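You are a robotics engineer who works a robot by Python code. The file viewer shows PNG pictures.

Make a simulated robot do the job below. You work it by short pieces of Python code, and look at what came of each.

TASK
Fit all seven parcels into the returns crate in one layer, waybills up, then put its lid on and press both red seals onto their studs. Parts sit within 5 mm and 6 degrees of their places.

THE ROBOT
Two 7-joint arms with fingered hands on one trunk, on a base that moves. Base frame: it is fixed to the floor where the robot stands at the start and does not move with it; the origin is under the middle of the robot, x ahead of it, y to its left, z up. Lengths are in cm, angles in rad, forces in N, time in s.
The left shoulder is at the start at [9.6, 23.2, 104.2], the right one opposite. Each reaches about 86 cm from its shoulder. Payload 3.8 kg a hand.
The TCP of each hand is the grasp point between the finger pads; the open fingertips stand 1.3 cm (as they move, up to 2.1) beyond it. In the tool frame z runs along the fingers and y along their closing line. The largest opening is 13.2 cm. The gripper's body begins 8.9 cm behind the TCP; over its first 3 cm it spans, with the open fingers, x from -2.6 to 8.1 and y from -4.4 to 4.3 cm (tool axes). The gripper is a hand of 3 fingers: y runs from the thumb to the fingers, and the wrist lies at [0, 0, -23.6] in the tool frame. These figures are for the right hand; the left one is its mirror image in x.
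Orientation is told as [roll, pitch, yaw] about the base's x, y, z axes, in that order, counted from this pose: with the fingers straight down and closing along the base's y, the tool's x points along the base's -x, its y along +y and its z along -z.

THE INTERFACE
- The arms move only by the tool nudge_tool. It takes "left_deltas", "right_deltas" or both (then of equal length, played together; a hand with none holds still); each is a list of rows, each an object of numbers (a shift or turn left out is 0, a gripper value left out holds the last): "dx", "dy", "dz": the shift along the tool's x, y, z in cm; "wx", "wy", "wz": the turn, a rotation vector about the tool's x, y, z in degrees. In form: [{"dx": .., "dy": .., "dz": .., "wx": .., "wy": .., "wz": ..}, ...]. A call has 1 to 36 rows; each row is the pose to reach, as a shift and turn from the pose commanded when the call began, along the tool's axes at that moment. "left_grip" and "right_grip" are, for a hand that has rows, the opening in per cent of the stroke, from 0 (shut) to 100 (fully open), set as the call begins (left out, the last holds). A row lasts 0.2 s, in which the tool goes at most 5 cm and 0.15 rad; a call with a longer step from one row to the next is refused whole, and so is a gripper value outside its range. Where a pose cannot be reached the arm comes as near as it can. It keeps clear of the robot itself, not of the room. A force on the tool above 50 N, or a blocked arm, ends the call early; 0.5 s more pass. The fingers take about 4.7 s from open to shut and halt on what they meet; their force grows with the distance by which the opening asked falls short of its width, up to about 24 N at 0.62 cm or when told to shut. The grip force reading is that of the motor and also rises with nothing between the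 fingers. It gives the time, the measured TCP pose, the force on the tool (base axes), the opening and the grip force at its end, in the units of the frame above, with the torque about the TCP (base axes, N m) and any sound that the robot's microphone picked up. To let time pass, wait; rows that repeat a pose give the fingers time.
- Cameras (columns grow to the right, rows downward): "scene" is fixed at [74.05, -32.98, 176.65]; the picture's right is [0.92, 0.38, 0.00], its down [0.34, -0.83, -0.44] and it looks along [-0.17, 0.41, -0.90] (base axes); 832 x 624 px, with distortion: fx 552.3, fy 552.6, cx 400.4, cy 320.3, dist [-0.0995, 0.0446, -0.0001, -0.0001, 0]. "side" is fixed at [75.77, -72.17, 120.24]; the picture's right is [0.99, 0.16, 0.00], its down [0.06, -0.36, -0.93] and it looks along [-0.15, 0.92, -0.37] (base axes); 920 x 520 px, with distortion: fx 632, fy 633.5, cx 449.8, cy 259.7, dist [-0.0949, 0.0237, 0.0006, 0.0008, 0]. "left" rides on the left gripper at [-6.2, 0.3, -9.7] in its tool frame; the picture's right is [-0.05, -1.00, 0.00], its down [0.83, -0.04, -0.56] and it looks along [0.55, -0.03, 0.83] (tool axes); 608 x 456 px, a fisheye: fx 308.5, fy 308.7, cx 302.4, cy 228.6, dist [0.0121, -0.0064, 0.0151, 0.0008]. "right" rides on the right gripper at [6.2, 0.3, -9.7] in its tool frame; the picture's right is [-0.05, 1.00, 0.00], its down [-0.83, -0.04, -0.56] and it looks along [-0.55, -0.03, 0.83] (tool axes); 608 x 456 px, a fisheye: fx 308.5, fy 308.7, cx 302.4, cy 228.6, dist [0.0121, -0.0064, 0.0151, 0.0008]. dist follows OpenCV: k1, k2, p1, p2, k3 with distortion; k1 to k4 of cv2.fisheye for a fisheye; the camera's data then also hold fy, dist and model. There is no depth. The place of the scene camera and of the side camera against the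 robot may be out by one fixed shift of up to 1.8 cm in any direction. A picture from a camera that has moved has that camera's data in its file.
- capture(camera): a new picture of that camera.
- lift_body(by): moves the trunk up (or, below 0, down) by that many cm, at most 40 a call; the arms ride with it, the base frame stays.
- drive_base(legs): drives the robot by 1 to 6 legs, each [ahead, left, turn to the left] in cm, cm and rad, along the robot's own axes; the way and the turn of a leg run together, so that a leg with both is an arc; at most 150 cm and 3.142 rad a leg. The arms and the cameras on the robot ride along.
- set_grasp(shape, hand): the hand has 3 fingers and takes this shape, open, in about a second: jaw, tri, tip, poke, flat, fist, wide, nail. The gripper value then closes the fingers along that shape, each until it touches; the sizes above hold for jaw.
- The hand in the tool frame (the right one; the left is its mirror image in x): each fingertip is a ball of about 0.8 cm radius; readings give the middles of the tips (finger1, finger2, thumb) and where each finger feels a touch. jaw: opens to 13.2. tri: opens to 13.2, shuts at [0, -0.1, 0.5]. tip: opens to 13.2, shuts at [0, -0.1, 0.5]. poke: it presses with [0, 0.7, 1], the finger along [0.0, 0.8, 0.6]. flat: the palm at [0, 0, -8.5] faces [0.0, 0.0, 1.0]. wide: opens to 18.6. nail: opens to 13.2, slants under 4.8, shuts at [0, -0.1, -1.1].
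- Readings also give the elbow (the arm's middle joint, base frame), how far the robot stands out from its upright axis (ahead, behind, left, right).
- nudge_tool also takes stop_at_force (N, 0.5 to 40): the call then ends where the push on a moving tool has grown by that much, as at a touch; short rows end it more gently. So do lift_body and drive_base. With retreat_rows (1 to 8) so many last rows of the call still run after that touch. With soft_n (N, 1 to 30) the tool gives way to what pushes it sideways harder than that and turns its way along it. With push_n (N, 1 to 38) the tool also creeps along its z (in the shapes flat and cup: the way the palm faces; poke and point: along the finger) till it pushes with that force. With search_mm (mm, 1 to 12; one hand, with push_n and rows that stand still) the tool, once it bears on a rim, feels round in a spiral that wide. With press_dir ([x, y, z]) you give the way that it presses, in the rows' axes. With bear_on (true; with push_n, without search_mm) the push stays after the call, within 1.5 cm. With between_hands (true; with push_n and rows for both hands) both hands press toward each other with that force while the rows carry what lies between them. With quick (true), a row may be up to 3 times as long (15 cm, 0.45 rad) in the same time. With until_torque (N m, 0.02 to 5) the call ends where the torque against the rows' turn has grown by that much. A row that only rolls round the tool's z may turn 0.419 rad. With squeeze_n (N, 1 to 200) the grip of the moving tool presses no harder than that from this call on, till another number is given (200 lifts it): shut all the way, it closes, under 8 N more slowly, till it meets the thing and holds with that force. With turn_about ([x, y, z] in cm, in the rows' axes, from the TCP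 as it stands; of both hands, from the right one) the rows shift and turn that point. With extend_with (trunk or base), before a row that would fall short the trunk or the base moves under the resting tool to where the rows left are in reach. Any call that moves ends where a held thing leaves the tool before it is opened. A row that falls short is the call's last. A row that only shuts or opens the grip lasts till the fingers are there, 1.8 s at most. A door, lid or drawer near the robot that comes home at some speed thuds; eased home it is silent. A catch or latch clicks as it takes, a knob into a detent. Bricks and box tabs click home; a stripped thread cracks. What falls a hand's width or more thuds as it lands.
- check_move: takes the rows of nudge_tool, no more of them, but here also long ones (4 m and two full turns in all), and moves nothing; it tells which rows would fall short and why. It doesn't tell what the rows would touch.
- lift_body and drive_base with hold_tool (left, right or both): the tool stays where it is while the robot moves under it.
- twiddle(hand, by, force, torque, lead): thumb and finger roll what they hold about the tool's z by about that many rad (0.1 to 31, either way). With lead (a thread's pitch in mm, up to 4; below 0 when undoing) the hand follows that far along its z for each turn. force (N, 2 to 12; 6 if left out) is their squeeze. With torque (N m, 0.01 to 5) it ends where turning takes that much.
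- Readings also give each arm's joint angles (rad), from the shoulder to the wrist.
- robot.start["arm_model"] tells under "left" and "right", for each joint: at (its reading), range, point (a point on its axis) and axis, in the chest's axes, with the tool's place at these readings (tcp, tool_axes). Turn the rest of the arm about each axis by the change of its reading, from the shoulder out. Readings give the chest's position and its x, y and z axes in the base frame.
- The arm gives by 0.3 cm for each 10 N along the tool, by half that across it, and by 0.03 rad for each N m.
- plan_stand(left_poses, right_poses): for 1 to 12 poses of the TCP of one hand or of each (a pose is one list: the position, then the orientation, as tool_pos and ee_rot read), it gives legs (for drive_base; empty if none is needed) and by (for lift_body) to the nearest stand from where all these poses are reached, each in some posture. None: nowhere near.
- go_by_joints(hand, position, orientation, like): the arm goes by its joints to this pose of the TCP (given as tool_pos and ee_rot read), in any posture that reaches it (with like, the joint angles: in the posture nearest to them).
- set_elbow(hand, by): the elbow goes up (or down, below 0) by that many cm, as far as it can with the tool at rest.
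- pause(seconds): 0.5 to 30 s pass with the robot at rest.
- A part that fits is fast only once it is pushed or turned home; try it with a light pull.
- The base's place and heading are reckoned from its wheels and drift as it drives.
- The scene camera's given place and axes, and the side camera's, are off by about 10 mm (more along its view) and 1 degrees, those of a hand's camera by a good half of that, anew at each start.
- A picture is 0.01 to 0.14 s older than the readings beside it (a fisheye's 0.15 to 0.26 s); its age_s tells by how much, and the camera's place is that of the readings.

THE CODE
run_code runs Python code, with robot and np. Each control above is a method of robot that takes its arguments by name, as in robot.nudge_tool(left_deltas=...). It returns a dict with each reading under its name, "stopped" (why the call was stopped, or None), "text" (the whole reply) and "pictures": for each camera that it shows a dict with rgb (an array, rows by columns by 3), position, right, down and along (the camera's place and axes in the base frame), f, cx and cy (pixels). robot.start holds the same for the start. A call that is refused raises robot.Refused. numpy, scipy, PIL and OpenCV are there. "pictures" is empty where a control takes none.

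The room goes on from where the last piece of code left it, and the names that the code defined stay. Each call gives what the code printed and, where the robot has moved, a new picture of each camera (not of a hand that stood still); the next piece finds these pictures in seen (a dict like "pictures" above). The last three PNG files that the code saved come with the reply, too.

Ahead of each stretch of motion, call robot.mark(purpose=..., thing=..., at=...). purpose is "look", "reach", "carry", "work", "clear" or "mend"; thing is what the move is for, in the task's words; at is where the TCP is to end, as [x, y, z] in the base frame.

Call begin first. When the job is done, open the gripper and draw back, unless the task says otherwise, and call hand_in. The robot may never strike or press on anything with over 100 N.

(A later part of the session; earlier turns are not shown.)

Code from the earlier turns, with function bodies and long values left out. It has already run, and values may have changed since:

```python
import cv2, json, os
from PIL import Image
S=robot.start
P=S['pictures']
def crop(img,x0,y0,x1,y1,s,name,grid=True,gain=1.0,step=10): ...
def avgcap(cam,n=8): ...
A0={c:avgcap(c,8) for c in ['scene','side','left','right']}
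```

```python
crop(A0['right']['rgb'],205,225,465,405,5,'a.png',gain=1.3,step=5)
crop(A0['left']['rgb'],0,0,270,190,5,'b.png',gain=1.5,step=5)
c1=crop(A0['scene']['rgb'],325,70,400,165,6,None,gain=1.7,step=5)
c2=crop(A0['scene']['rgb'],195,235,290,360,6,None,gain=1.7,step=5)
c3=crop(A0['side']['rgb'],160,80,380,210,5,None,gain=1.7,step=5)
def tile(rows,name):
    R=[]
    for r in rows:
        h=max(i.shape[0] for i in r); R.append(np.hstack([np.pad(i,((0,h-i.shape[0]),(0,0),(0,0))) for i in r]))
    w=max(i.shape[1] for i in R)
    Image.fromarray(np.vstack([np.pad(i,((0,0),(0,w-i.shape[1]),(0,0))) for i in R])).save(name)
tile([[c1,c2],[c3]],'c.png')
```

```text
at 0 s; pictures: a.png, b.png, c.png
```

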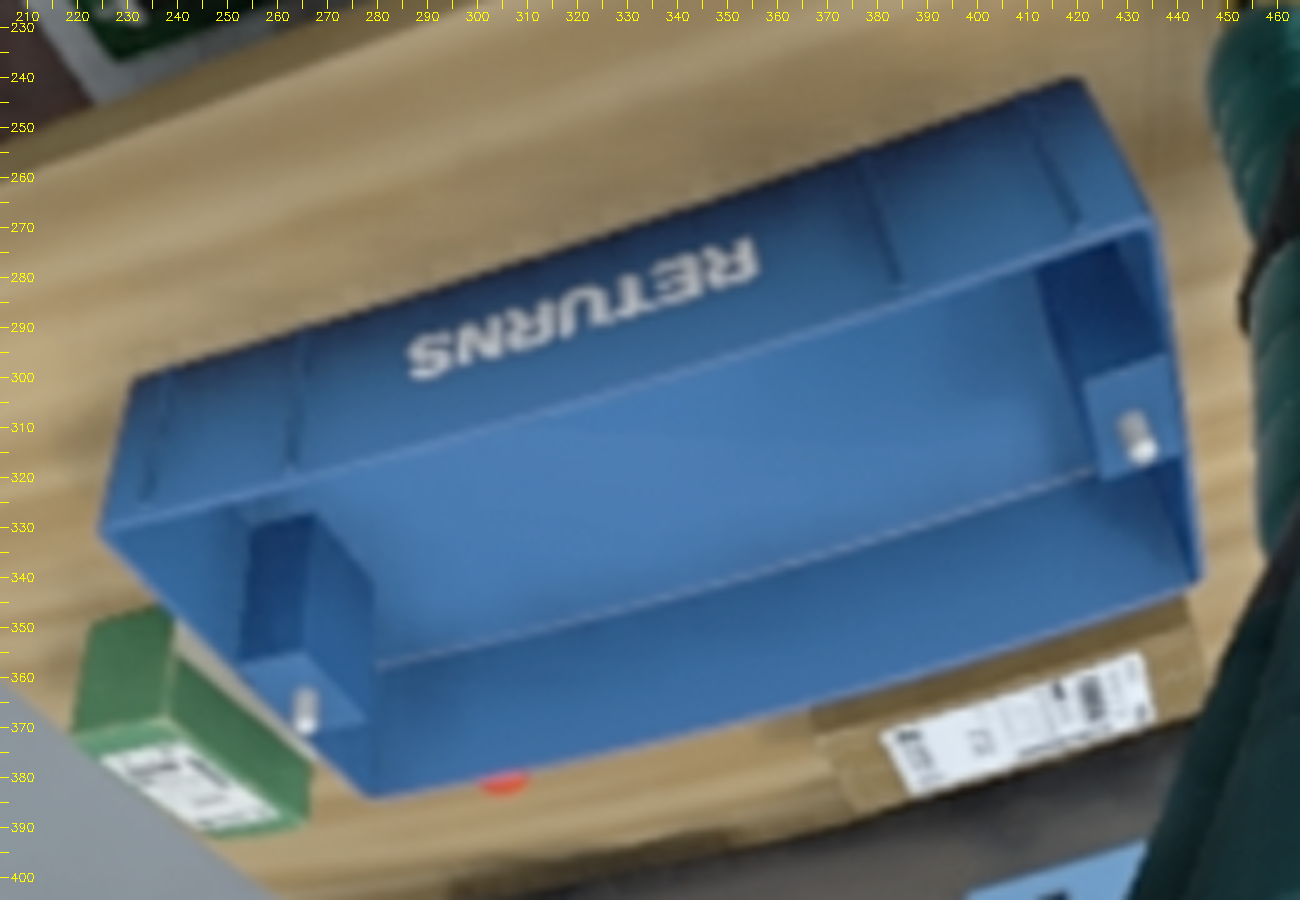

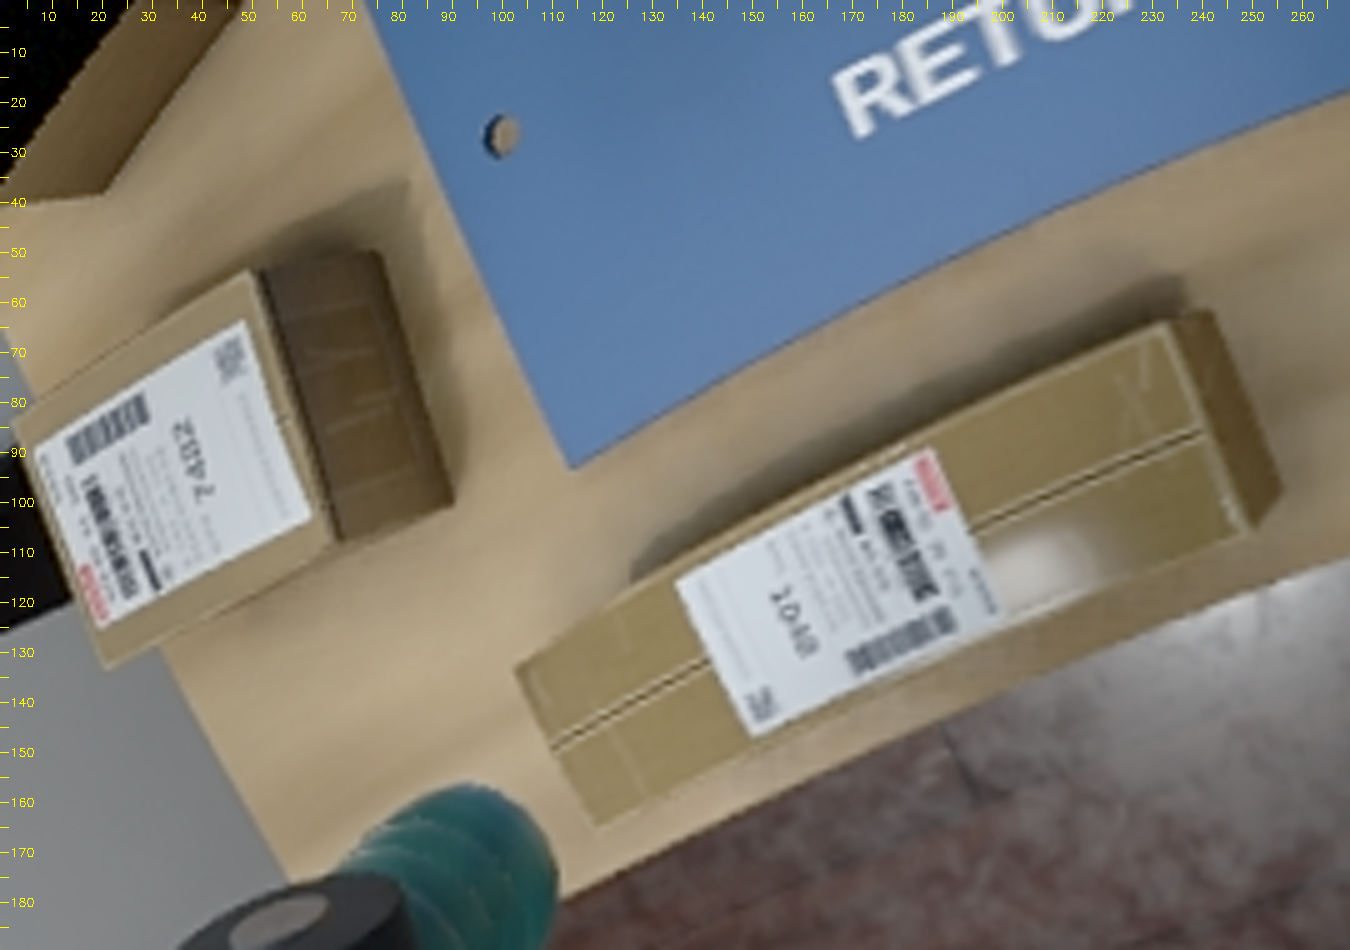

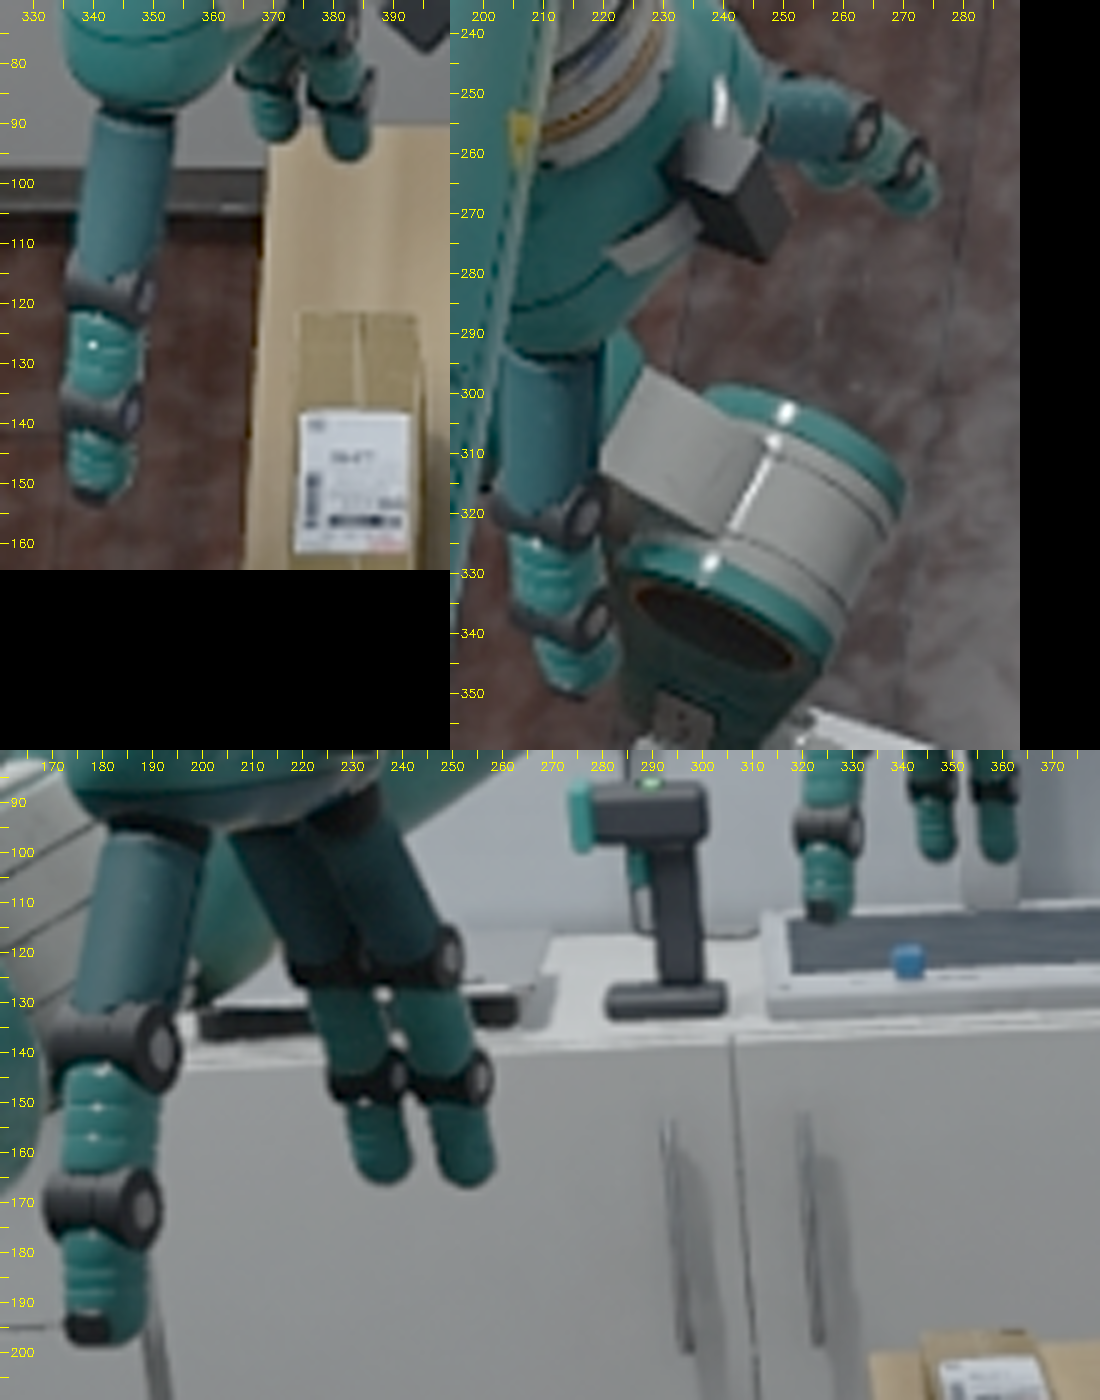

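```python
from scipy.spatial.transform import Rotation as Rot
from scipy.optimize import least_squares
np.set_printoptions(precision=2,suppress=True,linewidth=170)
R0=np.array([[-1,0,0],[0,1,0],[0,0,-1.]])
def rpy2R(r): return Rot.from_euler('xyz',r).as_matrix()@R0
def R2rpy(R): return Rot.from_matrix(R@R0.T).as_euler('xyz')
def camR(p):
    M=np.array([p['right'],p['down'],p['along']]).T
    U,_,Vt=np.linalg.svd(M); return U@Vt
VIEWS={}
def addview(name,cam,p):
    VIEWS[name]=dict(cam=cam,p=p,R=camR(p),t=np.array(p['position'],float))
for c in A0: addview(c+'0',c,A0[c])
def vpose(v,M):
    V=VIEWS[v]; c=M['cam_'+V['cam']]
    R=V['R']@Rot.from_rotvec(c[3:6]).as_matrix(); t=V['t']+V['R']@c[:3]
    if 'v_'+v in M:
        e=M['v_'+v]; t=t+e[:3]; R=Rot.from_rotvec(e[3:]).as_matrix()@R
    return R,t
def projc(p,Xc):
    x=Xc[:,0];y=Xc[:,1];z=Xc[:,2];d=p['dist']
    if p['model']=='fisheye':
        r=np.hypot(x,y)+1e-12; th=np.arctan2(r,z); td=th*(1+d[0]*th**2+d[1]*th**4+d[2]*th**6+d[3]*th**8)
        a=x/r*td;b=y/r*td
    else:
        x=x/z;y=y/z;r2=x*x+y*y;k=1+d[0]*r2+d[1]*r2**2+d[4]*r2**3
        a=x*k+2*d[2]*x*y+d[3]*(r2+2*x*x); b=y*k+d[2]*(r2+2*y*y)+2*d[3]*x*y
    return np.stack([p['f']*a+p['cx'],p['fy']*b+p['cy']],1)
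def proj(v,X,M):
    R,t=vpose(v,M); return projc(VIEWS[v]['p'],(np.atleast_2d(X)-t)@R)
def ray(v,uv,M):
    p=VIEWS[v]['p'];K=np.array([[p['f'],0,p['cx']],[0,p['fy'],p['cy']],[0,0,1]])
    uv=np.array(uv,float).reshape(-1,1,2)
    n=(cv2.fisheye.undistortPoints(uv,K,np.array(p['dist'],float)) if p['model']=='fisheye' else cv2.undistortPoints(uv,K,np.array(p['dist'],float))).reshape(-1,2)
    R,t=vpose(v,M); d=np.c_[n,np.ones(len(n))]@R.T
    return t,d/np.linalg.norm(d,axis=1)[:,None]
def onz(v,uv,z,M):
    t,d=ray(v,uv,M); return t+d*((z-t[2])/d[:,2])[:,None]
def Rz(a): c,s=np.cos(a),np.sin(a); return np.array([[c,-s,0],[s,c,0],[0,0,1]])
def loc(o,l,M): return np.array([o[0],o[1],M['zt'][0]])+np.asarray(l)@Rz(o[2]).T
def pt(key,M):
    n=key[0]
    if n=='fix': return np.array(key[1])
    if n in 'LQSWYBG':
        o=M[n]; return loc(o,[key[1]*o[3]/2,key[2]*o[4]/2,key[3]*o[5]],M)
    c=M['crate'] # x y yaw inner a, inner b, h, wall, floor
    if n=='ci': return loc(c,[key[1]*c[3]/2,key[2]*c[4]/2,c[5] if key[3] else c[7]],M)
    if n=='co': return loc(c,[key[1]*(c[3]/2+c[6]),key[2]*(c[4]/2+c[6]),c[5]*key[3]],M)
    b=M['blk'] # x+, x-, w, d, h, stud y, stud top
    if n=='b+': return loc(c,[b[0]+key[1]*b[2]/2,c[4]/2-(b[3] if key[2]<0 else 0),b[4] if key[3] else c[7]],M)
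    if n=='b-': return loc(c,[b[1]+key[1]*b[2]/2,-c[4]/2+(b[3] if key[2]>0 else 0),b[4] if key[3] else c[7]],M)
    if n=='stud': return loc(c,[b[0] if key[1]>0 else b[1],key[1]*b[5],b[6]],M)
    l=M['lid'] # x y yaw a b t hx+ hx- hy
    if n=='lid': return loc(l,[key[1]*l[3]/2,key[2]*l[4]/2,l[5]*key[3]],M)
    if n=='hole': return loc(l,[l[6] if key[1]>0 else l[7],key[1]*l[8],l[5]],M)
    if n=='hd':
        h=M['hd']; return loc(l,[key[1]*h[0]/2,key[2]*h[1]/2,l[5]+key[3]*h[2]],M)
    if n=='seal': s=M['seal%d'%key[1]]; return np.array([s[0],s[1],M['zt'][0]+M['sealh'][0]])
OBS=[]
def ob(v,x0,y0,s,L,w=1):
    for k,(X,Y) in L: OBS.append((v,k,np.array([x0+X/s-0.5,y0+Y/s-0.5]),w))
def box(n,top,bot={}):
    m={'-+':(-1,1),'++':(1,1),'+-':(1,-1),'--':(-1,-1)}
    return [((n,*m[k],1),p) for k,p in top.items()]+[((n,*m[k],0),p) for k,p in bot.items()]
ob('scene0',360,75,9,box('L',{'-+':(136,424),'++':(311,426),'+-':(307,968),'--':(108,968)},{'--':(117,1105),'+-':(308,1105)})+box('Q',{'-+':(561,78),'++':(838,108),'+-':(790,381),'--':(512,341)},{'--':(501,488),'+-':(778,523)})+box('lid',{'-+':(461,592)})+[(('hole',1),(793,654))])
ob('scene0',460,80,8,box('S',{'-+':(133,108),'++':(283,95),'+-':(346,262),'--':(190,281)},{'--':(170,408),'+-':(320,386),'-+':(110,238)})+box('W',{'-+':(427,157),'++':(587,159),'+-':(637,543),'--':(468,539)},{'--':(438,662),'+-':(602,666)})+box('lid',{'++':(286,495)})+[(('seal',1),(620,1077))])
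ob('side0',335,165,6,box('L',{'-+':(55,189),'++':(180,184),'+-':(240,333),'--':(93,345)},{'--':(100,495),'+-':(247,484)})+box('Q',{'-+':(323,88),'++':(508,87),'+-':(508,155),'--':(313,156)},{'--':(314,289),'+-':(510,286)})+box('S',{'-+':(651,93),'++':(760,85),'+-':(836,127),'--':(727,139)},{'--':(725,261),'+-':(835,249),'-+':(654,215)})+box('W',{'-+':(878,89),'++':(995,82),'+-':(1109,187),'--':(984,197)},{'--':(980,328),'+-':(1104,318),'-+':(878,213)})+box('lid',{'-+':(299,315),'++':(830,280),'+-':(1097,599)})+[(('hole',1),(541,316)),(('hole',-1),(795,595)),(('seal',1),(1214,424)),(('stud',1),(808,599))]+box('hd',{'-+':(601,330),'--':(667,431),'+-':(716,428)},{'--':(667,494),'+-':(716,491)})+box('Y',{'-+':(169,561),'++':(643,550),'+-':(652,620),'--':(166,632)},{'--':(171,826)})+box('b+',{'--':(720,686),'+-':(918,672),'-+':(695,645),'++':(893,631)})+box('co',{'-+':(463,655),'++':(1212,602)})+box('ci',{'-+':(479,661),'++':(1203,608)},{'++':(1190,826)}))
ob('scene0',360,230,6,box('lid',{'--':(301,173),'+-':(873,179)})+[(('hole',-1),(623,121)),(('stud',1),(526,506))]+box('Y',{'-+':(70,202),'++':(451,254),'+-':(436,380),'--':(52,322)},{'--':(54,405),'+-':(428,462)})+box('ci',{'-+':(270,481),'++':(865,494)},{'++':(829,583)})+box('b+',{'-+':(443,484),'++':(606,487),'+-':(607,564),'--':(442,561)},{'--':(435,641),'+-':(589,646)})+box('B',{'-+':(1006,516),'++':(1232,512),'+-':(1297,973),'--':(1043,975)},{'--':(1007,1031),'+-':(1246,1029),'-+':(967,590)}))
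ob('scene0',350,70,5,box('hd',{'-+':(507,503),'++':(547,503),'--':(515,696),'+-':(556,696)},{'--':(514,726),'+-':(553,727)}))
ob('scene0',385,440,7,box('ci',{'--':(103,302),'+-':(895,322)})+box('b-',{'-+':(447,200),'++':(660,204),'+-':(660,315),'--':(447,310)})+[(('stud',-1),(559,238)),(('seal',2),(1240,295))]+box('G',{'-+':(597,551),'++':(1030,524),'+-':(1055,736),'--':(618,771)},{'-+':(573,580),'--':(592,786)}))
ob('side0',440,255,5,box('b+',{},{'--':(74,312),'+-':(238,297)})+box('B',{'-+':(623,75),'++':(838,56),'+-':(1076,264),'--':(829,295)},{'+-':(1056,439)})+box('b-',{'-+':(442,592),'++':(665,567)})+[(('stud',-1),(573,541)),(('seal',2),(1268,702))]+box('co',{'--':(82,713),'+-':(960,603)},{'--':(82,968)})+box('G',{'-+':(733,812),'++':(1172,733),'+-':(1303,866),'--':(857,966)},{'--':(828,1203),'+-':(1272,1095),'-+':(711,1045)}))
ob('right0',205,225,5,box('co',{'--':(95,530),'-+':(1155,215),'++':(1205,580),'+-':(370,802)},{'--':(132,380),'-+':(1080,73)})+box('b-',{'-+':(303,652),'++':(366,720),'--':(238,665)},{'-+':(315,513),'++':(374,582)})+box('b+',{'--':(1085,378),'+-':(1103,480),'-+':(1167,353)})+[(('stud',1),(1145,455)),(('stud',-1),(306,728))]+box('G',{'--':(72,735),'-+':(167,718)},{'--':(90,622)}))
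ob('left0',0,0,5,box('L',{'++':(514,668),'-+':(597,828),'--':(1247,535),'+-':(1165,320)},{'+-':(1212,309),'--':(1284,488)})+box('Q',{'+-':(253,268),'--':(336,543),'-+':(108,668),'++':(12,418)},{'+-':(380,250),'--':(455,503)})+box('lid',{'-+':(571,469)})+[(('hole',1),(502,136))])
def tips(r,h): return np.array(r[h+'_tool_pos'])+np.array(r[h+'_fingertips'])@rpy2R(r[h+'_ee_rot']).T
tl=tips(S,'left');tr=tips(S,'right');print(tl,tr)
F=lambda p:('fix',tuple(p))
ob('scene0',325,70,6,[(F(tl[2]),(101,472)),(F(tl[1]),(273,119)),(F(tl[0]),(346,138))],0.6)
ob('scene0',195,235,6,[(F(tr[2]),(128,662)),(F(tr[1]),(462,190))],0.5)
ob('side0',160,80,5,[(F(tr[2]),(106,564)),(F(tr[0]),(384,408)),(F(tr[1]),(466,410)),(F(tl[2]),(829,150)),(F(tl[1]),(938,93)),(F(tl[0]),(998,95))],0.6)
M={'zt':np.array([75.]),'sealh':np.array([2.]),'hd':np.array([2,10,2.5]),'blk':np.array([-1,1,5,3,7,14,9.])}
for c in A0: M['cam_'+c]=np.zeros(6)
for n,uv in dict(L=(384,150),Q=(434,100),S=(489,103),W=(526,122),Y=(402,278),B=(550,352),G=(503,532)).items():
    q=onz('scene0',uv,80,M)[0]; M[n]=np.array([q[0],q[1],0.39,6,8,6])
q=onz('scene0',(455,395),82,M)[0];M['crate']=np.array([q[0],q[1],0.39,19,32,7,0.4,0.4])
q=onz('scene0',(455,195),75,M)[0];M['lid']=np.array([q[0],q[1],0.39,20,33,0.4,-1,1,14])
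M['seal1']=onz('scene0',(537,215),77,M)[0][:2];M['seal2']=onz('scene0',(561,482),77,M)[0][:2]
def solve(M,keys,resf,**kw):
    sz=[len(M[k]) for k in keys]; x0=np.concatenate([M[k] for k in keys])
    def un(x):
        N=dict(M);i=0
        for k,s in zip(keys,sz): N[k]=x[i:i+s];i+=s
        return N
    r=least_squares(lambda x:resf(un(x)),x0,x_scale='jac',**kw)
    N=un(r.x.copy())
    try:
        sd=np.sqrt(np.diag(np.linalg.pinv(r.jac.T@r.jac))); SD={k:un(sd)[k] for k in keys}
    except Exception: SD=None
    return N,r,SD
def priors(N):
    r=[]
    for c in['scene','side']: r+=list(N['cam_'+c]/np.array([1.3,1.3,1.8,.015,.015,.015]))
    for c in['left','right']: r+=list(N['cam_'+c]/np.array([.4,.4,.6,.008,.008,.008]))
    r+=[(N['crate'][7]-0.4)/0.2,(N['lid'][5]-0.4)/0.2]
    return r
def res0(N):
    r=[(proj(v,pt(k,N),N)[0]-uv)*w/0.4 for v,k,uv,w in OBS]
    return np.r_[np.concatenate(r),priors(N)]
M,r,SD=solve(M,list(M.keys()),res0,loss='soft_l1')
for k in M: print(k,M[k] if not k.startswith('cam') else np.r_[M[k][:3],np.degrees(M[k][3:])],SD[k])
e=[(np.linalg.norm(proj(v,pt(k,M),M)[0]-uv),v,k) for v,k,uv,w in OBS]
print(np.sqrt(np.mean([a[0]**2 for a in e])));print(sorted(e,key=lambda a:-a[0])[:8])
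```

```text
[[ 40.39  39.03 105.87]
 [ 37.88  38.89 105.86]
 [ 39.17  23.98 106.01]] [[ 35.38   0.52 102.87]
 [ 37.69   0.52 102.89]
 [ 36.52 -14.36 102.88]]
zt [78.26] [0.12]
sealh [1.46] [0.08]
hd [ 1.66 10.63  2.21] [0.06 0.11 0.05]
blk [-1.29  1.33  4.95  2.52  6.38 14.25  7.92] [0.03 0.04 0.04 0.03 0.04 0.05 0.06]
cam_scene [-0.64  0.83  0.84 -0.03 -0.11  0.48] [0.31 0.31 0.28 0.   0.   0.  ]
cam_side [-1.13  0.2  -0.32  0.07  0.17  0.14] [0.27 0.09 0.29 0.   0.   0.  ]
cam_left [ 0.52  0.24  1.72  0.03 -0.01  0.18] [0.2  0.2  0.23 0.01 0.   0.  ]
cam_right [ 0.29 -0.59 -0.27 -0.2   0.5  -0.01] [0.24 0.21 0.13 0.   0.   0.  ]
L [36.97 45.41  0.38  4.63 17.8   5.12] [0.11 0.18 0.   0.04 0.1  0.06]
Q [41.81 64.91  0.21  7.33 10.15  5.03] [0.14 0.24 0.01 0.06 0.11 0.06]
S [54.04 68.92  0.56  4.64  7.21  4.88] [0.14 0.26 0.01 0.06 0.11 0.06]
W [63.83 65.93  0.36  4.72 15.26  5.01] [0.14 0.26 0.01 0.06 0.14 0.07]
Y [52.92 16.51  0.22 12.53  4.69  5.45] [0.09 0.12 0.01 0.07 0.09 0.07]
B [83.79 12.14  0.37  7.32 15.    5.32] [0.17 0.16 0.01 0.07 0.09 0.07]
G [ 85.18 -20.47   0.44   9.89   4.73   5.5 ] [0.23 0.13 0.   0.06 0.04 0.05]
crate [70.24 -1.66  0.35 18.32 31.36  6.41  0.29  0.32] [0.15 0.11 0.   0.08 0.1  0.05 0.03 0.05]
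lid [54.94 43.29  0.37 19.87 32.85  0.32 -1.29  1.26 14.27] [0.11 0.18 0.   0.09 0.15 0.06 0.06 0.07 0.07]
seal1 [73.12 44.36] [0.15 0.25]
seal2 [92.62 -8.42] [0.24 0.16]
0.5028640066726909
[(np.float64(2.271416785645909), 'side0', ('G', 1, -1, 1)), (np.float64(1.3255529991129464), 'left0', ('Q', -1, -1, 1)), (np.float64(1.2874776089796638), 'left0', ('L', -1, -1, 1)), (np.float64(1.2861844088148402), 'scene0', ('Y', -1, -1, 1)), (np.float64(1.263289615348012), 'side0', ('B', -1, 1, 1)), (np.float64(1.216062587433823), 'side0', ('G', -1, 1, 1)), (np.float64(1.1923984339541103), 'side0', ('co', -1, -1, 1)), (np.float64(1.0736277341604392), 'side0', ('B', -1, -1, 1))]
at 0 s; pictures: none, as the robot has not moved
```

```python
PC=dict(L=(2,7),Q=(3,4),S=(2,3),W=(2,6),Y=(2,5),B=(3,6),G=(2,4))
g=np.full((12,7),'.',dtype='<U1');g[11,2:4]='#';g[0,3:5]='#'
sols=[]
def rec(rem,pl):
    f=np.argwhere(g=='.')
    if len(f)==0: sols.append((g.copy(),dict(pl)));return
    r,c=f[0]
    for n in rem:
        for w,h in (PC[n],PC[n][::-1]):
            if c+w<=7 and r+h<=12 and (g[r:r+h,c:c+w]=='.').all():
                g[r:r+h,c:c+w]=n;pl[n]=(c,r,w,h);rec([m for m in rem if m!=n],pl);g[r:r+h,c:c+w]='.';del pl[n]
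rec(list(PC),{})
print(len(sols))
for r_ in range(11,-1,-1): print('   '.join(''.join(s[0][r_]) for s in sols))
def plane(v,a,b):
    t,d=ray(v,[a,b],M);n=np.cross(d[0],d[1]);return n,n@t
def lineat(v,uvs,pl):
    t,d=ray(v,uvs,M);return t+d*((pl[1]-pl[0]@t)/(d@pl[0]))[:,None]
e=onz('scene0',[(369.5,90.5),(343,595),(612,597),(544,93)],M['zt'][0],M);print(e)
TH=np.arctan2(-(e[0,0]-e[1,0]),e[0,1]-e[1,1]);print(TH)
toT=lambda X:np.atleast_2d(X)@Rz(TH)
print(toT(e))
print('shelf edge',toT(lineat('scene0',[(543,80),(577,300),(600,480)],plane('side0',(455,39),(919,124)))))
for k in list('LQSWYBG')+['crate','lid','seal1','seal2']: print(k,toT([M[k][0],M[k][1],0]))
crop(A0['side']['rgb'],440,0,920,420,2.5,'a.png',gain=1.5,step=10)
crop(A0['right']['rgb'],250,330,608,456,4,'b.png',gain=1.2,step=10)
crop(A0['side']['rgb'],0,0,400,520,2,'c.png',gain=1.7,step=10)
```

```text
2
WW##BBB   GG##QQQ
WWYYBBB   GGSSQQQ
WWYYBBB   GGSSQQQ
WWYYBBB   GGSSQQQ
WWYYBBB   LLLLLLL
WWYYBBB   LLLLLLL
LLLLLLL   BBBYYWW
LLLLLLL   BBBYYWW
QQQSSGG   BBBYYWW
QQQSSGG   BBBYYWW
QQQSSGG   BBBYYWW
QQQ##GG   BBB##WW
[[ 23.75  67.24  78.26]
 [ 65.1  -38.59  78.26]
 [105.63 -22.93  78.26]
 [ 64.8   83.1   78.26]]
0.37245361249017744
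[[ 46.59  53.99  78.26]
 [ 46.59 -59.63  78.26]
 [ 90.04 -59.8   78.26]
 [ 90.6   53.83  78.26]]
shelf edge [[ 77.98  15.03 114.61]
 [ 77.86 -25.12 114.64]
 [ 77.67 -47.4  114.67]]
L [[50.96 28.84  0.  ]]
Q [[62.57 45.24  0.  ]]
S [[75.42 44.53  0.  ]]
W [[83.44 38.18  0.  ]]
Y [[55.3  -3.88  0.  ]]
B [[ 82.47 -19.18   0.  ]]
G [[ 71.89 -50.06   0.  ]]
crate [[ 64.82 -27.11   0.  ]]
lid [[66.92 20.33  0.  ]]
seal1 [[84.25 14.72  0.  ]]
seal2 [[ 83.21 -41.55   0.  ]]
at 0 s; pictures: a.png, b.png, c.png
```

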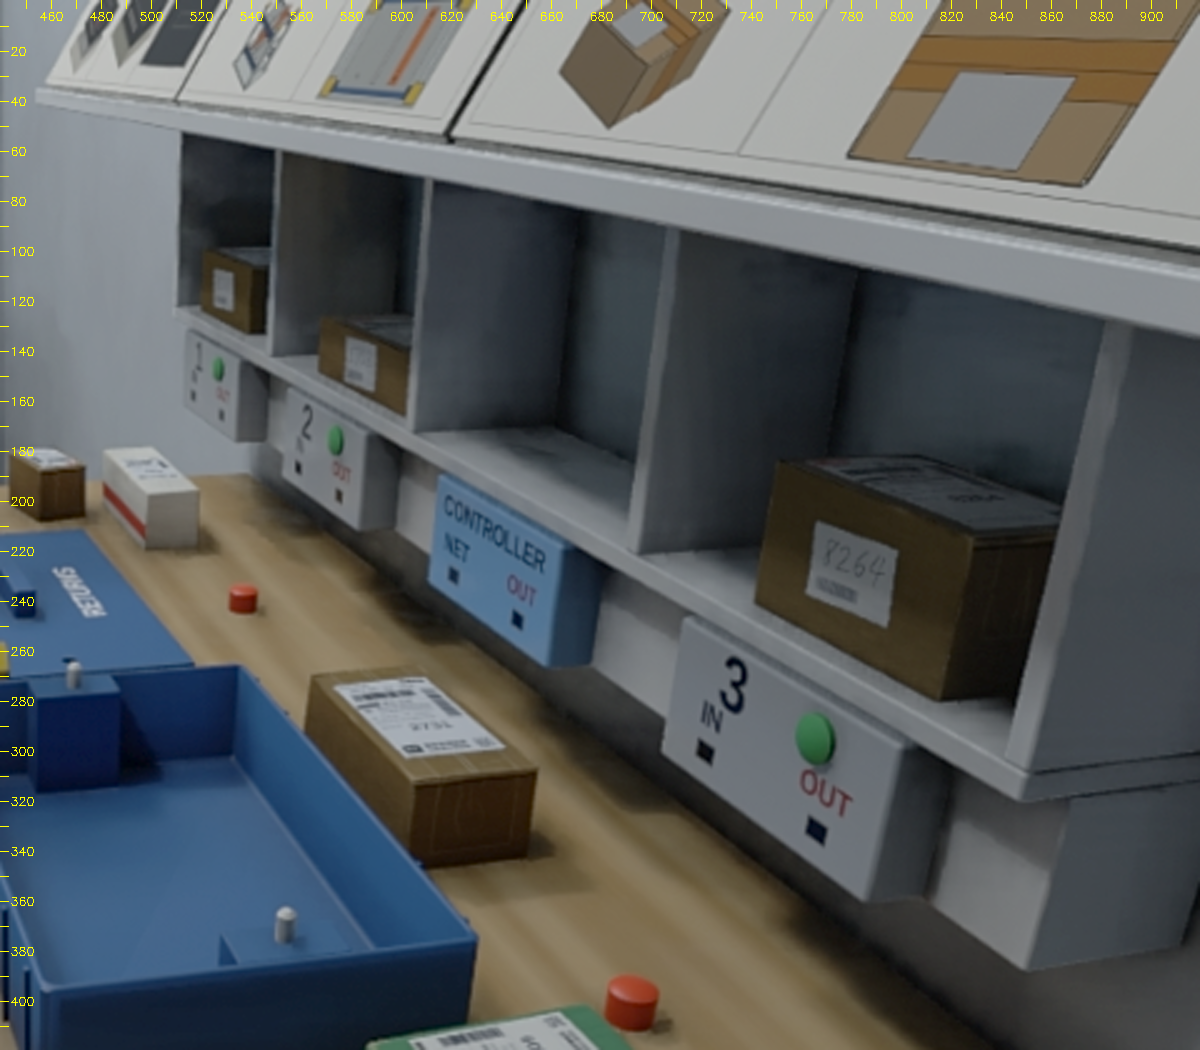

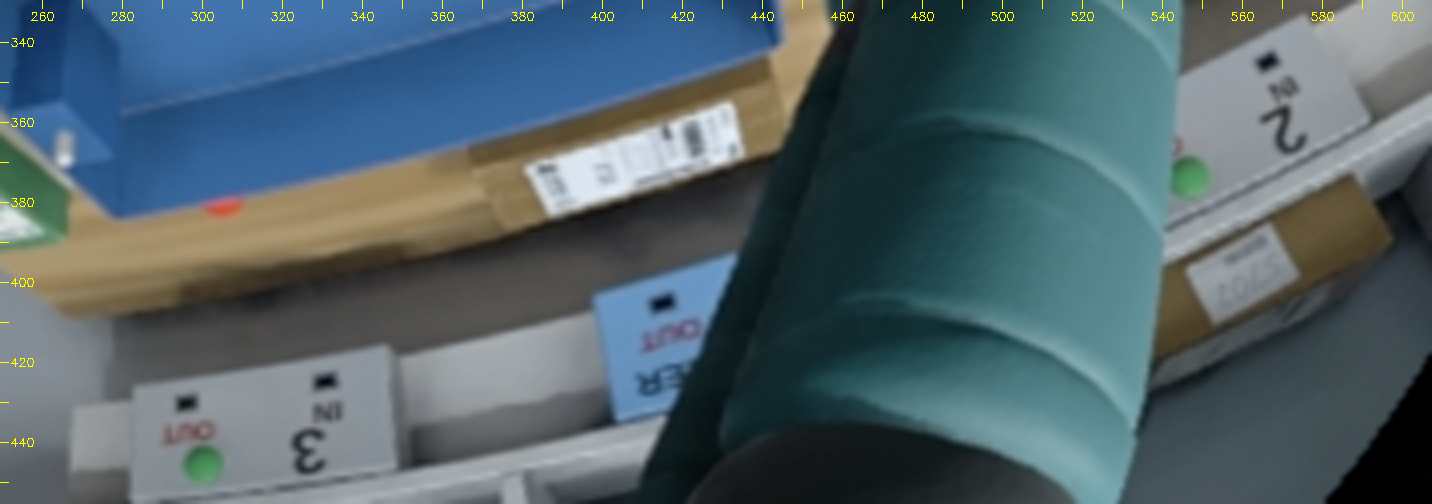

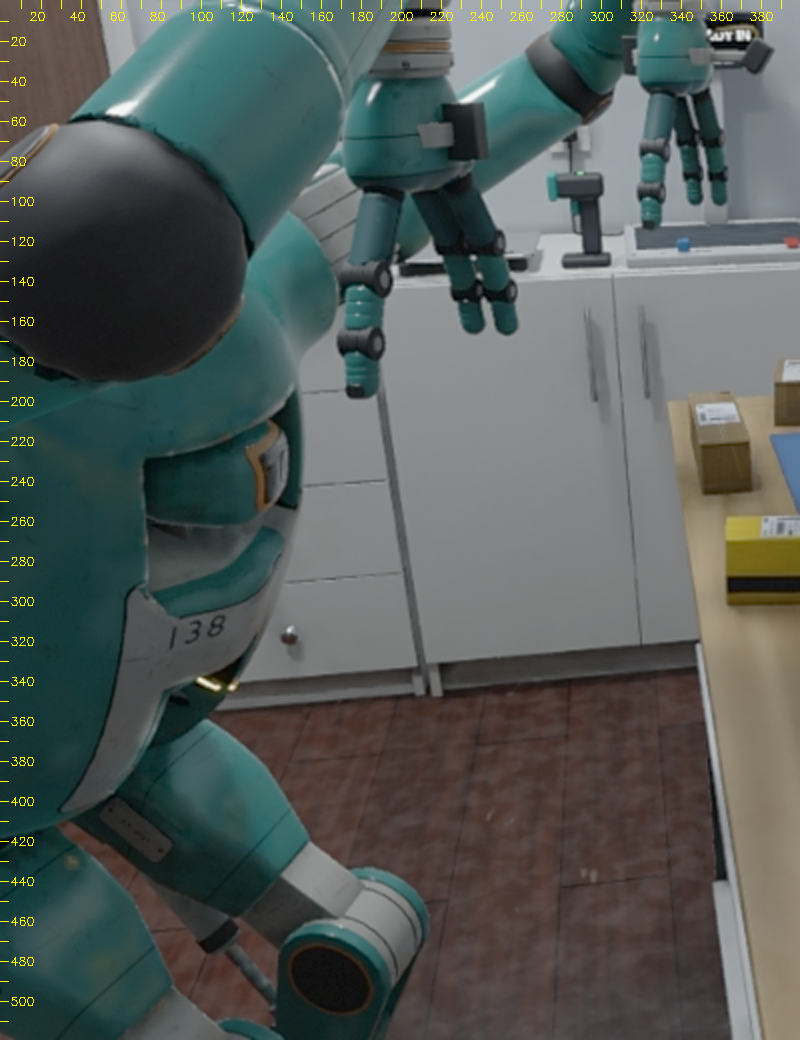

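```python
def tri(obs):
    A=np.zeros((3,3));b=np.zeros(3);rs=[]
    for v,uv in obs:
        t,d=ray(v,uv,M);d=d[0];Pm=np.eye(3)-np.outer(d,d);A+=Pm;b+=Pm@t;rs.append((Pm,t))
    X=np.linalg.solve(A,b);return X,[float(np.linalg.norm(Pm@(X-t))) for Pm,t in rs]
sd=lambda X,Y:('side0',(440+X/2.5-.5,Y/2.5-.5)); rg=lambda X,Y:('right0',(250+X/4-.5,330+Y/4-.5))
for n,o in dict(btn3=[sd(813,738),rg(203,465)],box3bl=[sd(663,752),rg(388,345)],box3br=[sd(868,902),rg(134,384)],ctlbr=[sd(547,666),rg(592,295)],btn2=[sd(335,440),rg(1190,177)],box2bl=[sd(281,476),rg(1305,17)]).items():
    X,e=tri(o);print(n,toT(X),np.round(e,2))
print('shelf lower edge',toT(lineat('side0',[(456,41),(600,68),(919,134)],(Rz(TH)[:,0],77.8))))
print('shelf upper edge',toT(lineat('side0',[(456,35),(600,58),(919,111)],(Rz(TH)[:,0],77.8))))
print('chest,knee',lineat('side0',[(152,200),(148,280),(130,330),(213,470)],(np.array([0,1.,0]),5)))
print('chest',onz('scene0',[(140,230)],100,M))
fromT=lambda X:np.asarray(X,float)@Rz(TH).T
def PT(u,v,z,yaw): return [*map(float,fromT([u,v,z])),0.,0.,float(TH+np.radians(yaw))]
for sol,(Lp,Rp) in dict(s1=([(58.3,-19.3,90,-90),(64.8,-29.7,90,180),(59.6,-37.5,90,-90),(66.1,-36.2,90,-90)],[(70,-19.3,90,-90),(63.5,-20.6,90,-90),(71.3,-37.5,90,-90)]),s2=([(71.3,-35,90,-90),(64.8,-24.5,90,180),(70,-16.7,90,-90),(63.5,-18,90,-90)],[(58.3,-16.7,90,-90),(59.6,-35,90,-90),(66.1,-33.6,90,-90)])).items():
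    r=robot.plan_stand(left_poses=[PT(*p) for p in [(51,28.8,83,-90),(62.6,45.2,83,-99),(75.4,44.5,83,-79),(83.4,38.2,83,-90),(84.2,14.7,79.5,-90)]+Lp],right_poses=[PT(*p) for p in [(55.3,-3.9,83,-9),(82.5,-19.2,83,-90),(71.9,-50,83,4),(83.2,-41.5,79.5,0)]+Rp])
    print(sol,r)
```

```text
btn3 [[ 87.43 -44.8   93.38]] [0.05 0.05]
box3bl [[ 87.99 -34.35  87.94]] [0.07 0.07]
box3br [[ 87.87 -49.2   87.9 ]] [0.06 0.06]
ctlbr [[ 87.88 -23.27  88.01]] [0.01 0.01]
btn2 [[87.75  7.22 93.36]] [0.11 0.11]
box2bl [[87.93 17.48 88.12]] [0.23 0.23]
shelf lower edge [[ 77.8   57.88 114.21]
 [ 77.8  -21.42 114.1 ]
 [ 77.8  -65.89 114.09]]
shelf upper edge [[ 77.8   57.89 115.58]
 [ 77.8  -21.23 115.27]
 [ 77.8  -65.53 115.39]]
chest,knee [[19.02  5.   95.83]
 [15.92  5.   83.17]
 [10.85  5.   74.22]
 [21.13  5.   48.21]]
chest [[ 11.71  -0.08 100.  ]]
s1 {'stopped': None, 'text': 'legs: None\nby: None', 'legs': None, 'by': None, 'pictures': {}}
s2 {'stopped': None, 'text': 'legs: None\nby: None', 'legs': None, 'by': None, 'pictures': {}}
at 0 s; pictures: scene, side
```

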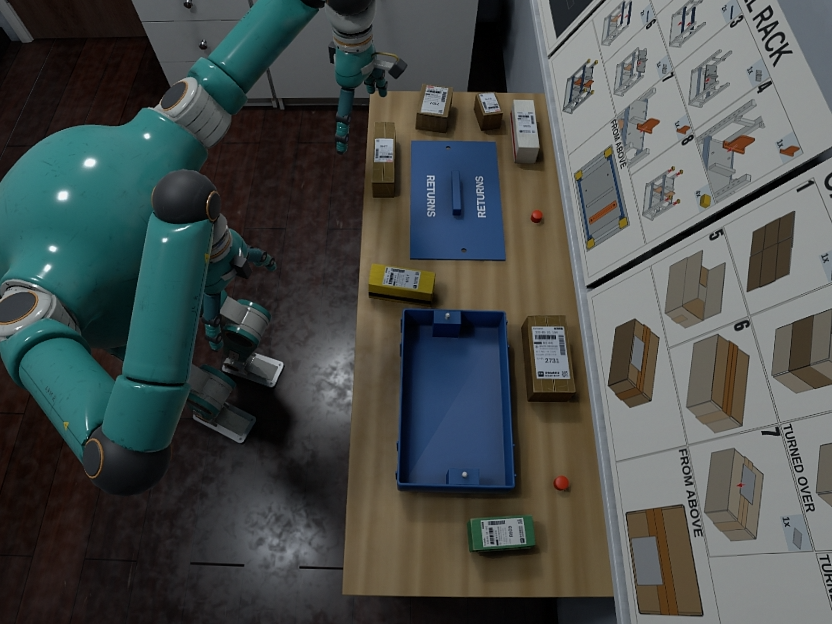

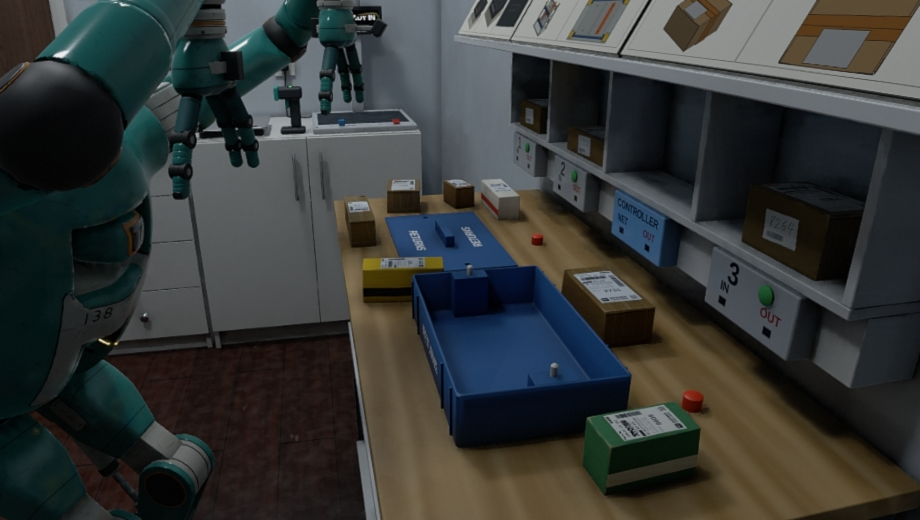

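```python
AM={h:{k:np.array(v) for k,v in S['arm_model'][h].items()} for h in['left','right']}
def rv(a,t):
    K=np.array([[0,-a[2],a[1]],[a[2],0,-a[0]],[-a[1],a[0],0]]);return np.eye(3)+np.sin(t)*K+(1-np.cos(t))*K@K
def fk(h,q):
    m=AM[h];R=np.eye(3);t=np.zeros(3);P=[];A=[]
    for i in range(7):
        a=m['axis'][i]/np.linalg.norm(m['axis'][i]);p=m['point'][i]
        P.append(R@p+t);A.append(R@a)
        Ri=rv(a,q[i]-m['at'][i]);t=t+R@(p-Ri@p);R=R@Ri
    return R@m['tcp']+t,R@m['tool_axes'].T,np.array(P),np.array(A)
CP=np.array(S['chest position']);CR=np.array(S['chest axes']).T
for h in AM:
    p,R,Pj,_=fk(h,AM[h]['at']);print(h,CR@p+CP);print(Pj@CR.T+CP);print(np.linalg.norm(Pj[3]-Pj[1]),np.linalg.norm(Pj[5]-Pj[3]))
def ik(h,p,R,q,it=60):
    m=AM[h];q=q.copy();lo,hi=m['range'].T
    for i in range(it):
        pc,Rc,P,A=fk(h,q);e=np.r_[p-pc,20*Rot.from_matrix(R@Rc.T).as_rotvec()]
        if np.linalg.norm(e)<0.03:break
        J=np.vstack([np.cross(A,pc-P).T,20*A.T])
        dq=J.T@np.linalg.solve(J@J.T+2*np.eye(6),e)
        blk=((q<=lo+1e-6)&(dq<0))|((q>=hi-1e-6)&(dq>0))
        if blk.any(): J[:,blk]=0;dq=J.T@np.linalg.solve(J@J.T+2*np.eye(6),e)
        q=np.clip(q+dq*min(1,0.4/np.abs(dq).max()),lo,hi)
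    return q,np.linalg.norm(e),P
def chest(st): # stand in table frame u,v,heading
    return Rz(st[2])@CP+np.array([st[0],st[1],0]),Rz(st[2])@CR
def reach(h,st,pose,q0=None):
    c,C=chest(st);p=C.T@(np.array(pose[:3])-c);R=C.T@rpy2R([0,np.radians(pose[4]) if len(pose)>4 else 0,0])
    R=C.T@rv(np.array([0,1.,0]),-np.radians(pose[4] if len(pose)>4 else 0))@Rz(np.radians(pose[3]))@R0
    q,e,P=ik(h,p,R,AM[h]['at'] if q0 is None else q0);return q,e,P@C.T+c
LP=[(51,28.8,83,-90),(62.6,45.2,83,-99),(75.4,44.5,83,-79),(83.4,38.2,83,-90),(84.2,14.7,79.5,-90),(58.3,-19.3,90,-90),(64.8,-29.7,90,-90),(59.6,-37.5,90,-90),(66.1,-36.2,90,-90),(71.3,-35,90,-90),(70,-16.7,90,-90)]
RP=[(55.3,-3.9,83,-9),(82.5,-19.2,83,0),(71.9,-50,83,4),(83.2,-41.5,79.5,0),(70,-19.3,90,0),(63.5,-20.6,90,-90),(71.3,-37.5,90,-90)]
st=(21,-12,0)
for h,PP in(('left',LP),('right',RP)):
    for p in PP:
        q,e,Pj=reach(h,st,p);print(h,p,q,round(e,2),'elbow',Pj[3])
for nm,lp in dict(W=[LP[3]],a=[LP[3],LP[5]],b=[LP[3],LP[6]],c=[LP[3],LP[7]],d=[LP[3],LP[8]],e=[LP[3],LP[9]],f=[LP[3],LP[10]],g=[LP[2],LP[10]],h=[LP[2],LP[6]]).items():
    r=robot.plan_stand(left_poses=[PT(*p) for p in lp]);print(nm,r['legs'],r['by'])
```

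```text
left [ 39.26  31.52 106.45]
[[  6.87  17.37 101.78]
 [  9.7   23.18 104.2 ]
 [ 12.61  31.9  107.22]
 [ 21.45  50.96 115.96]
 [ 28.2   46.14 121.47]
 [ 39.26  31.53 130.08]
 [ 39.26  31.53 124.59]]
32.37265203841044 29.901682226924958
right [ 36.64  -6.91 103.32]
[[  6.87 -17.41 101.78]
 [  9.86 -23.33 103.69]
 [ 18.5  -27.02 105.97]
 [ 39.24 -33.24 112.99]
 [ 40.21 -24.89 118.34]
 [ 36.65  -6.93 126.96]
 [ 36.65  -6.93 121.46]]
32.371564682603776 29.904666859873224
left (51, 28.8, 83, -90) [ 2.14  2.31 -1.67  2.45 -1.41  1.42 -2.57] 0.0 elbow [ 24.62  42.26 110.75]
left (62.6, 45.2, 83, -99) [ 2.66  2.09 -2.21  1.78 -1.55  1.48 -3.  ] 3.58 elbow [ 32.41  43.16 108.78]
left (75.4, 44.5, 83, -79) [ 1.66  1.6  -1.13  1.13 -1.42  1.56 -3.  ] 0.03 elbow [ 45.83  39.96 106.53]
left (83.4, 38.2, 83, -90) [ 1.78  1.38 -1.14  1.03 -1.57  1.58 -3.  ] 1.93 elbow [ 51.93  35.96 105.02]
left (84.2, 14.7, 79.5, -90) [ 2.    1.12 -1.44  1.27 -1.43  1.46 -2.55] 0.01 elbow [ 58.    28.87 105.93]
left (58.3, -19.3, 90, -90) [ 2.38  0.59 -1.33  1.84 -1.26  1.54 -1.36] 0.0 elbow [ 61.64  10.42 113.73]
left (64.8, -29.7, 90, -90) [ 2.41  0.25 -1.35  1.23 -1.31  1.6  -1.64] 0.0 elbow [ 59.98  -0.23 112.  ]
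left (59.6, -37.5, 90, -90) [ 2.49 -0.01 -1.34  0.99 -1.28  1.6  -1.61] 0.0 elbow [ 55.68  -7.9  111.94]
left (66.1, -36.2, 90, -90) [ 2.47 -0.03 -1.35  0.75 -1.32  1.64 -1.83] 0.01 elbow [ 55.7   -8.28 110.85]
left (71.3, -35, 90, -90) [ 2.48 -0.17 -1.36  0.3  -1.34  1.69 -2.14] 0.02 elbow [ 53.05 -11.65 109.42]
left (70, -16.7, 90, -90) [ 2.31  0.63 -1.35  1.52 -1.32  1.61 -1.74] 0.0 elbow [ 62.19  12.11 111.8 ]
right (55.3, -3.9, 83, -9) [ 2.09  0.46 -1.21  1.94  1.61 -1.66  0.52] 0.03 elbow [ 63.13 -32.64 103.85]
right (82.5, -19.2, 83, 0) [ 1.92  0.67 -1.    1.22  1.39 -1.78 -0.64] 0.01 elbow [ 62.71 -40.89 100.93]
right (71.9, -50, 83, 4) [ 1.39  1.53 -0.68  1.76  1.62 -1.68 -1.04] 0.0 elbow [ 45.84 -64.26 103.2 ]
right (83.2, -41.5, 79.5, 0) [ 1.67  1.09 -0.87  1.31  1.4  -1.72 -1.01] 0.0 elbow [ 56.66 -54.71  99.21]
right (70, -19.3, 90, 0) [ 1.95  0.85 -0.92  1.78  1.63 -1.91 -0.2 ] 0.0 elbow [ 61.42 -46.15 103.63]
right (63.5, -20.6, 90, -90) [ 2.11  1.03 -1.14  2.05  1.82 -1.7   1.52] 0.0 elbow [ 59.27 -49.86 109.13]
right (71.3, -37.5, 90, -90) [ 1.88  1.38 -0.99  1.86  1.75 -1.77  0.95] 0.0 elbow [ 52.13 -59.54 107.2 ]
W [[7.5, 30.0, 0.0]] 0.0
a [[15.0, 7.5, 0.0], [0.0, 0.0, -0.262]] 0.0
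b [[15.0, 7.5, 0.0], [0.0, 0.0, -0.524]] 0.0
c [[15.0, 7.5, 0.0], [0.0, 0.0, -0.524]] 0.0
d [[15.0, 7.5, 0.0], [0.0, 0.0, -0.524]] 0.0
e [[15.0, 7.5, 0.0], [0.0, 0.0, -0.524]] 0.0
f [[15.0, 7.5, 0.0], [0.0, 0.0, -0.262]] 0.0
g [[15.0, 7.5, 0.0], [0.0, 0.0, -0.262]] 0.0
h [[15.0, 7.5, 0.0], [0.0, 0.0, -0.524]] 0.0
at 0 s; pictures: scene, side
```

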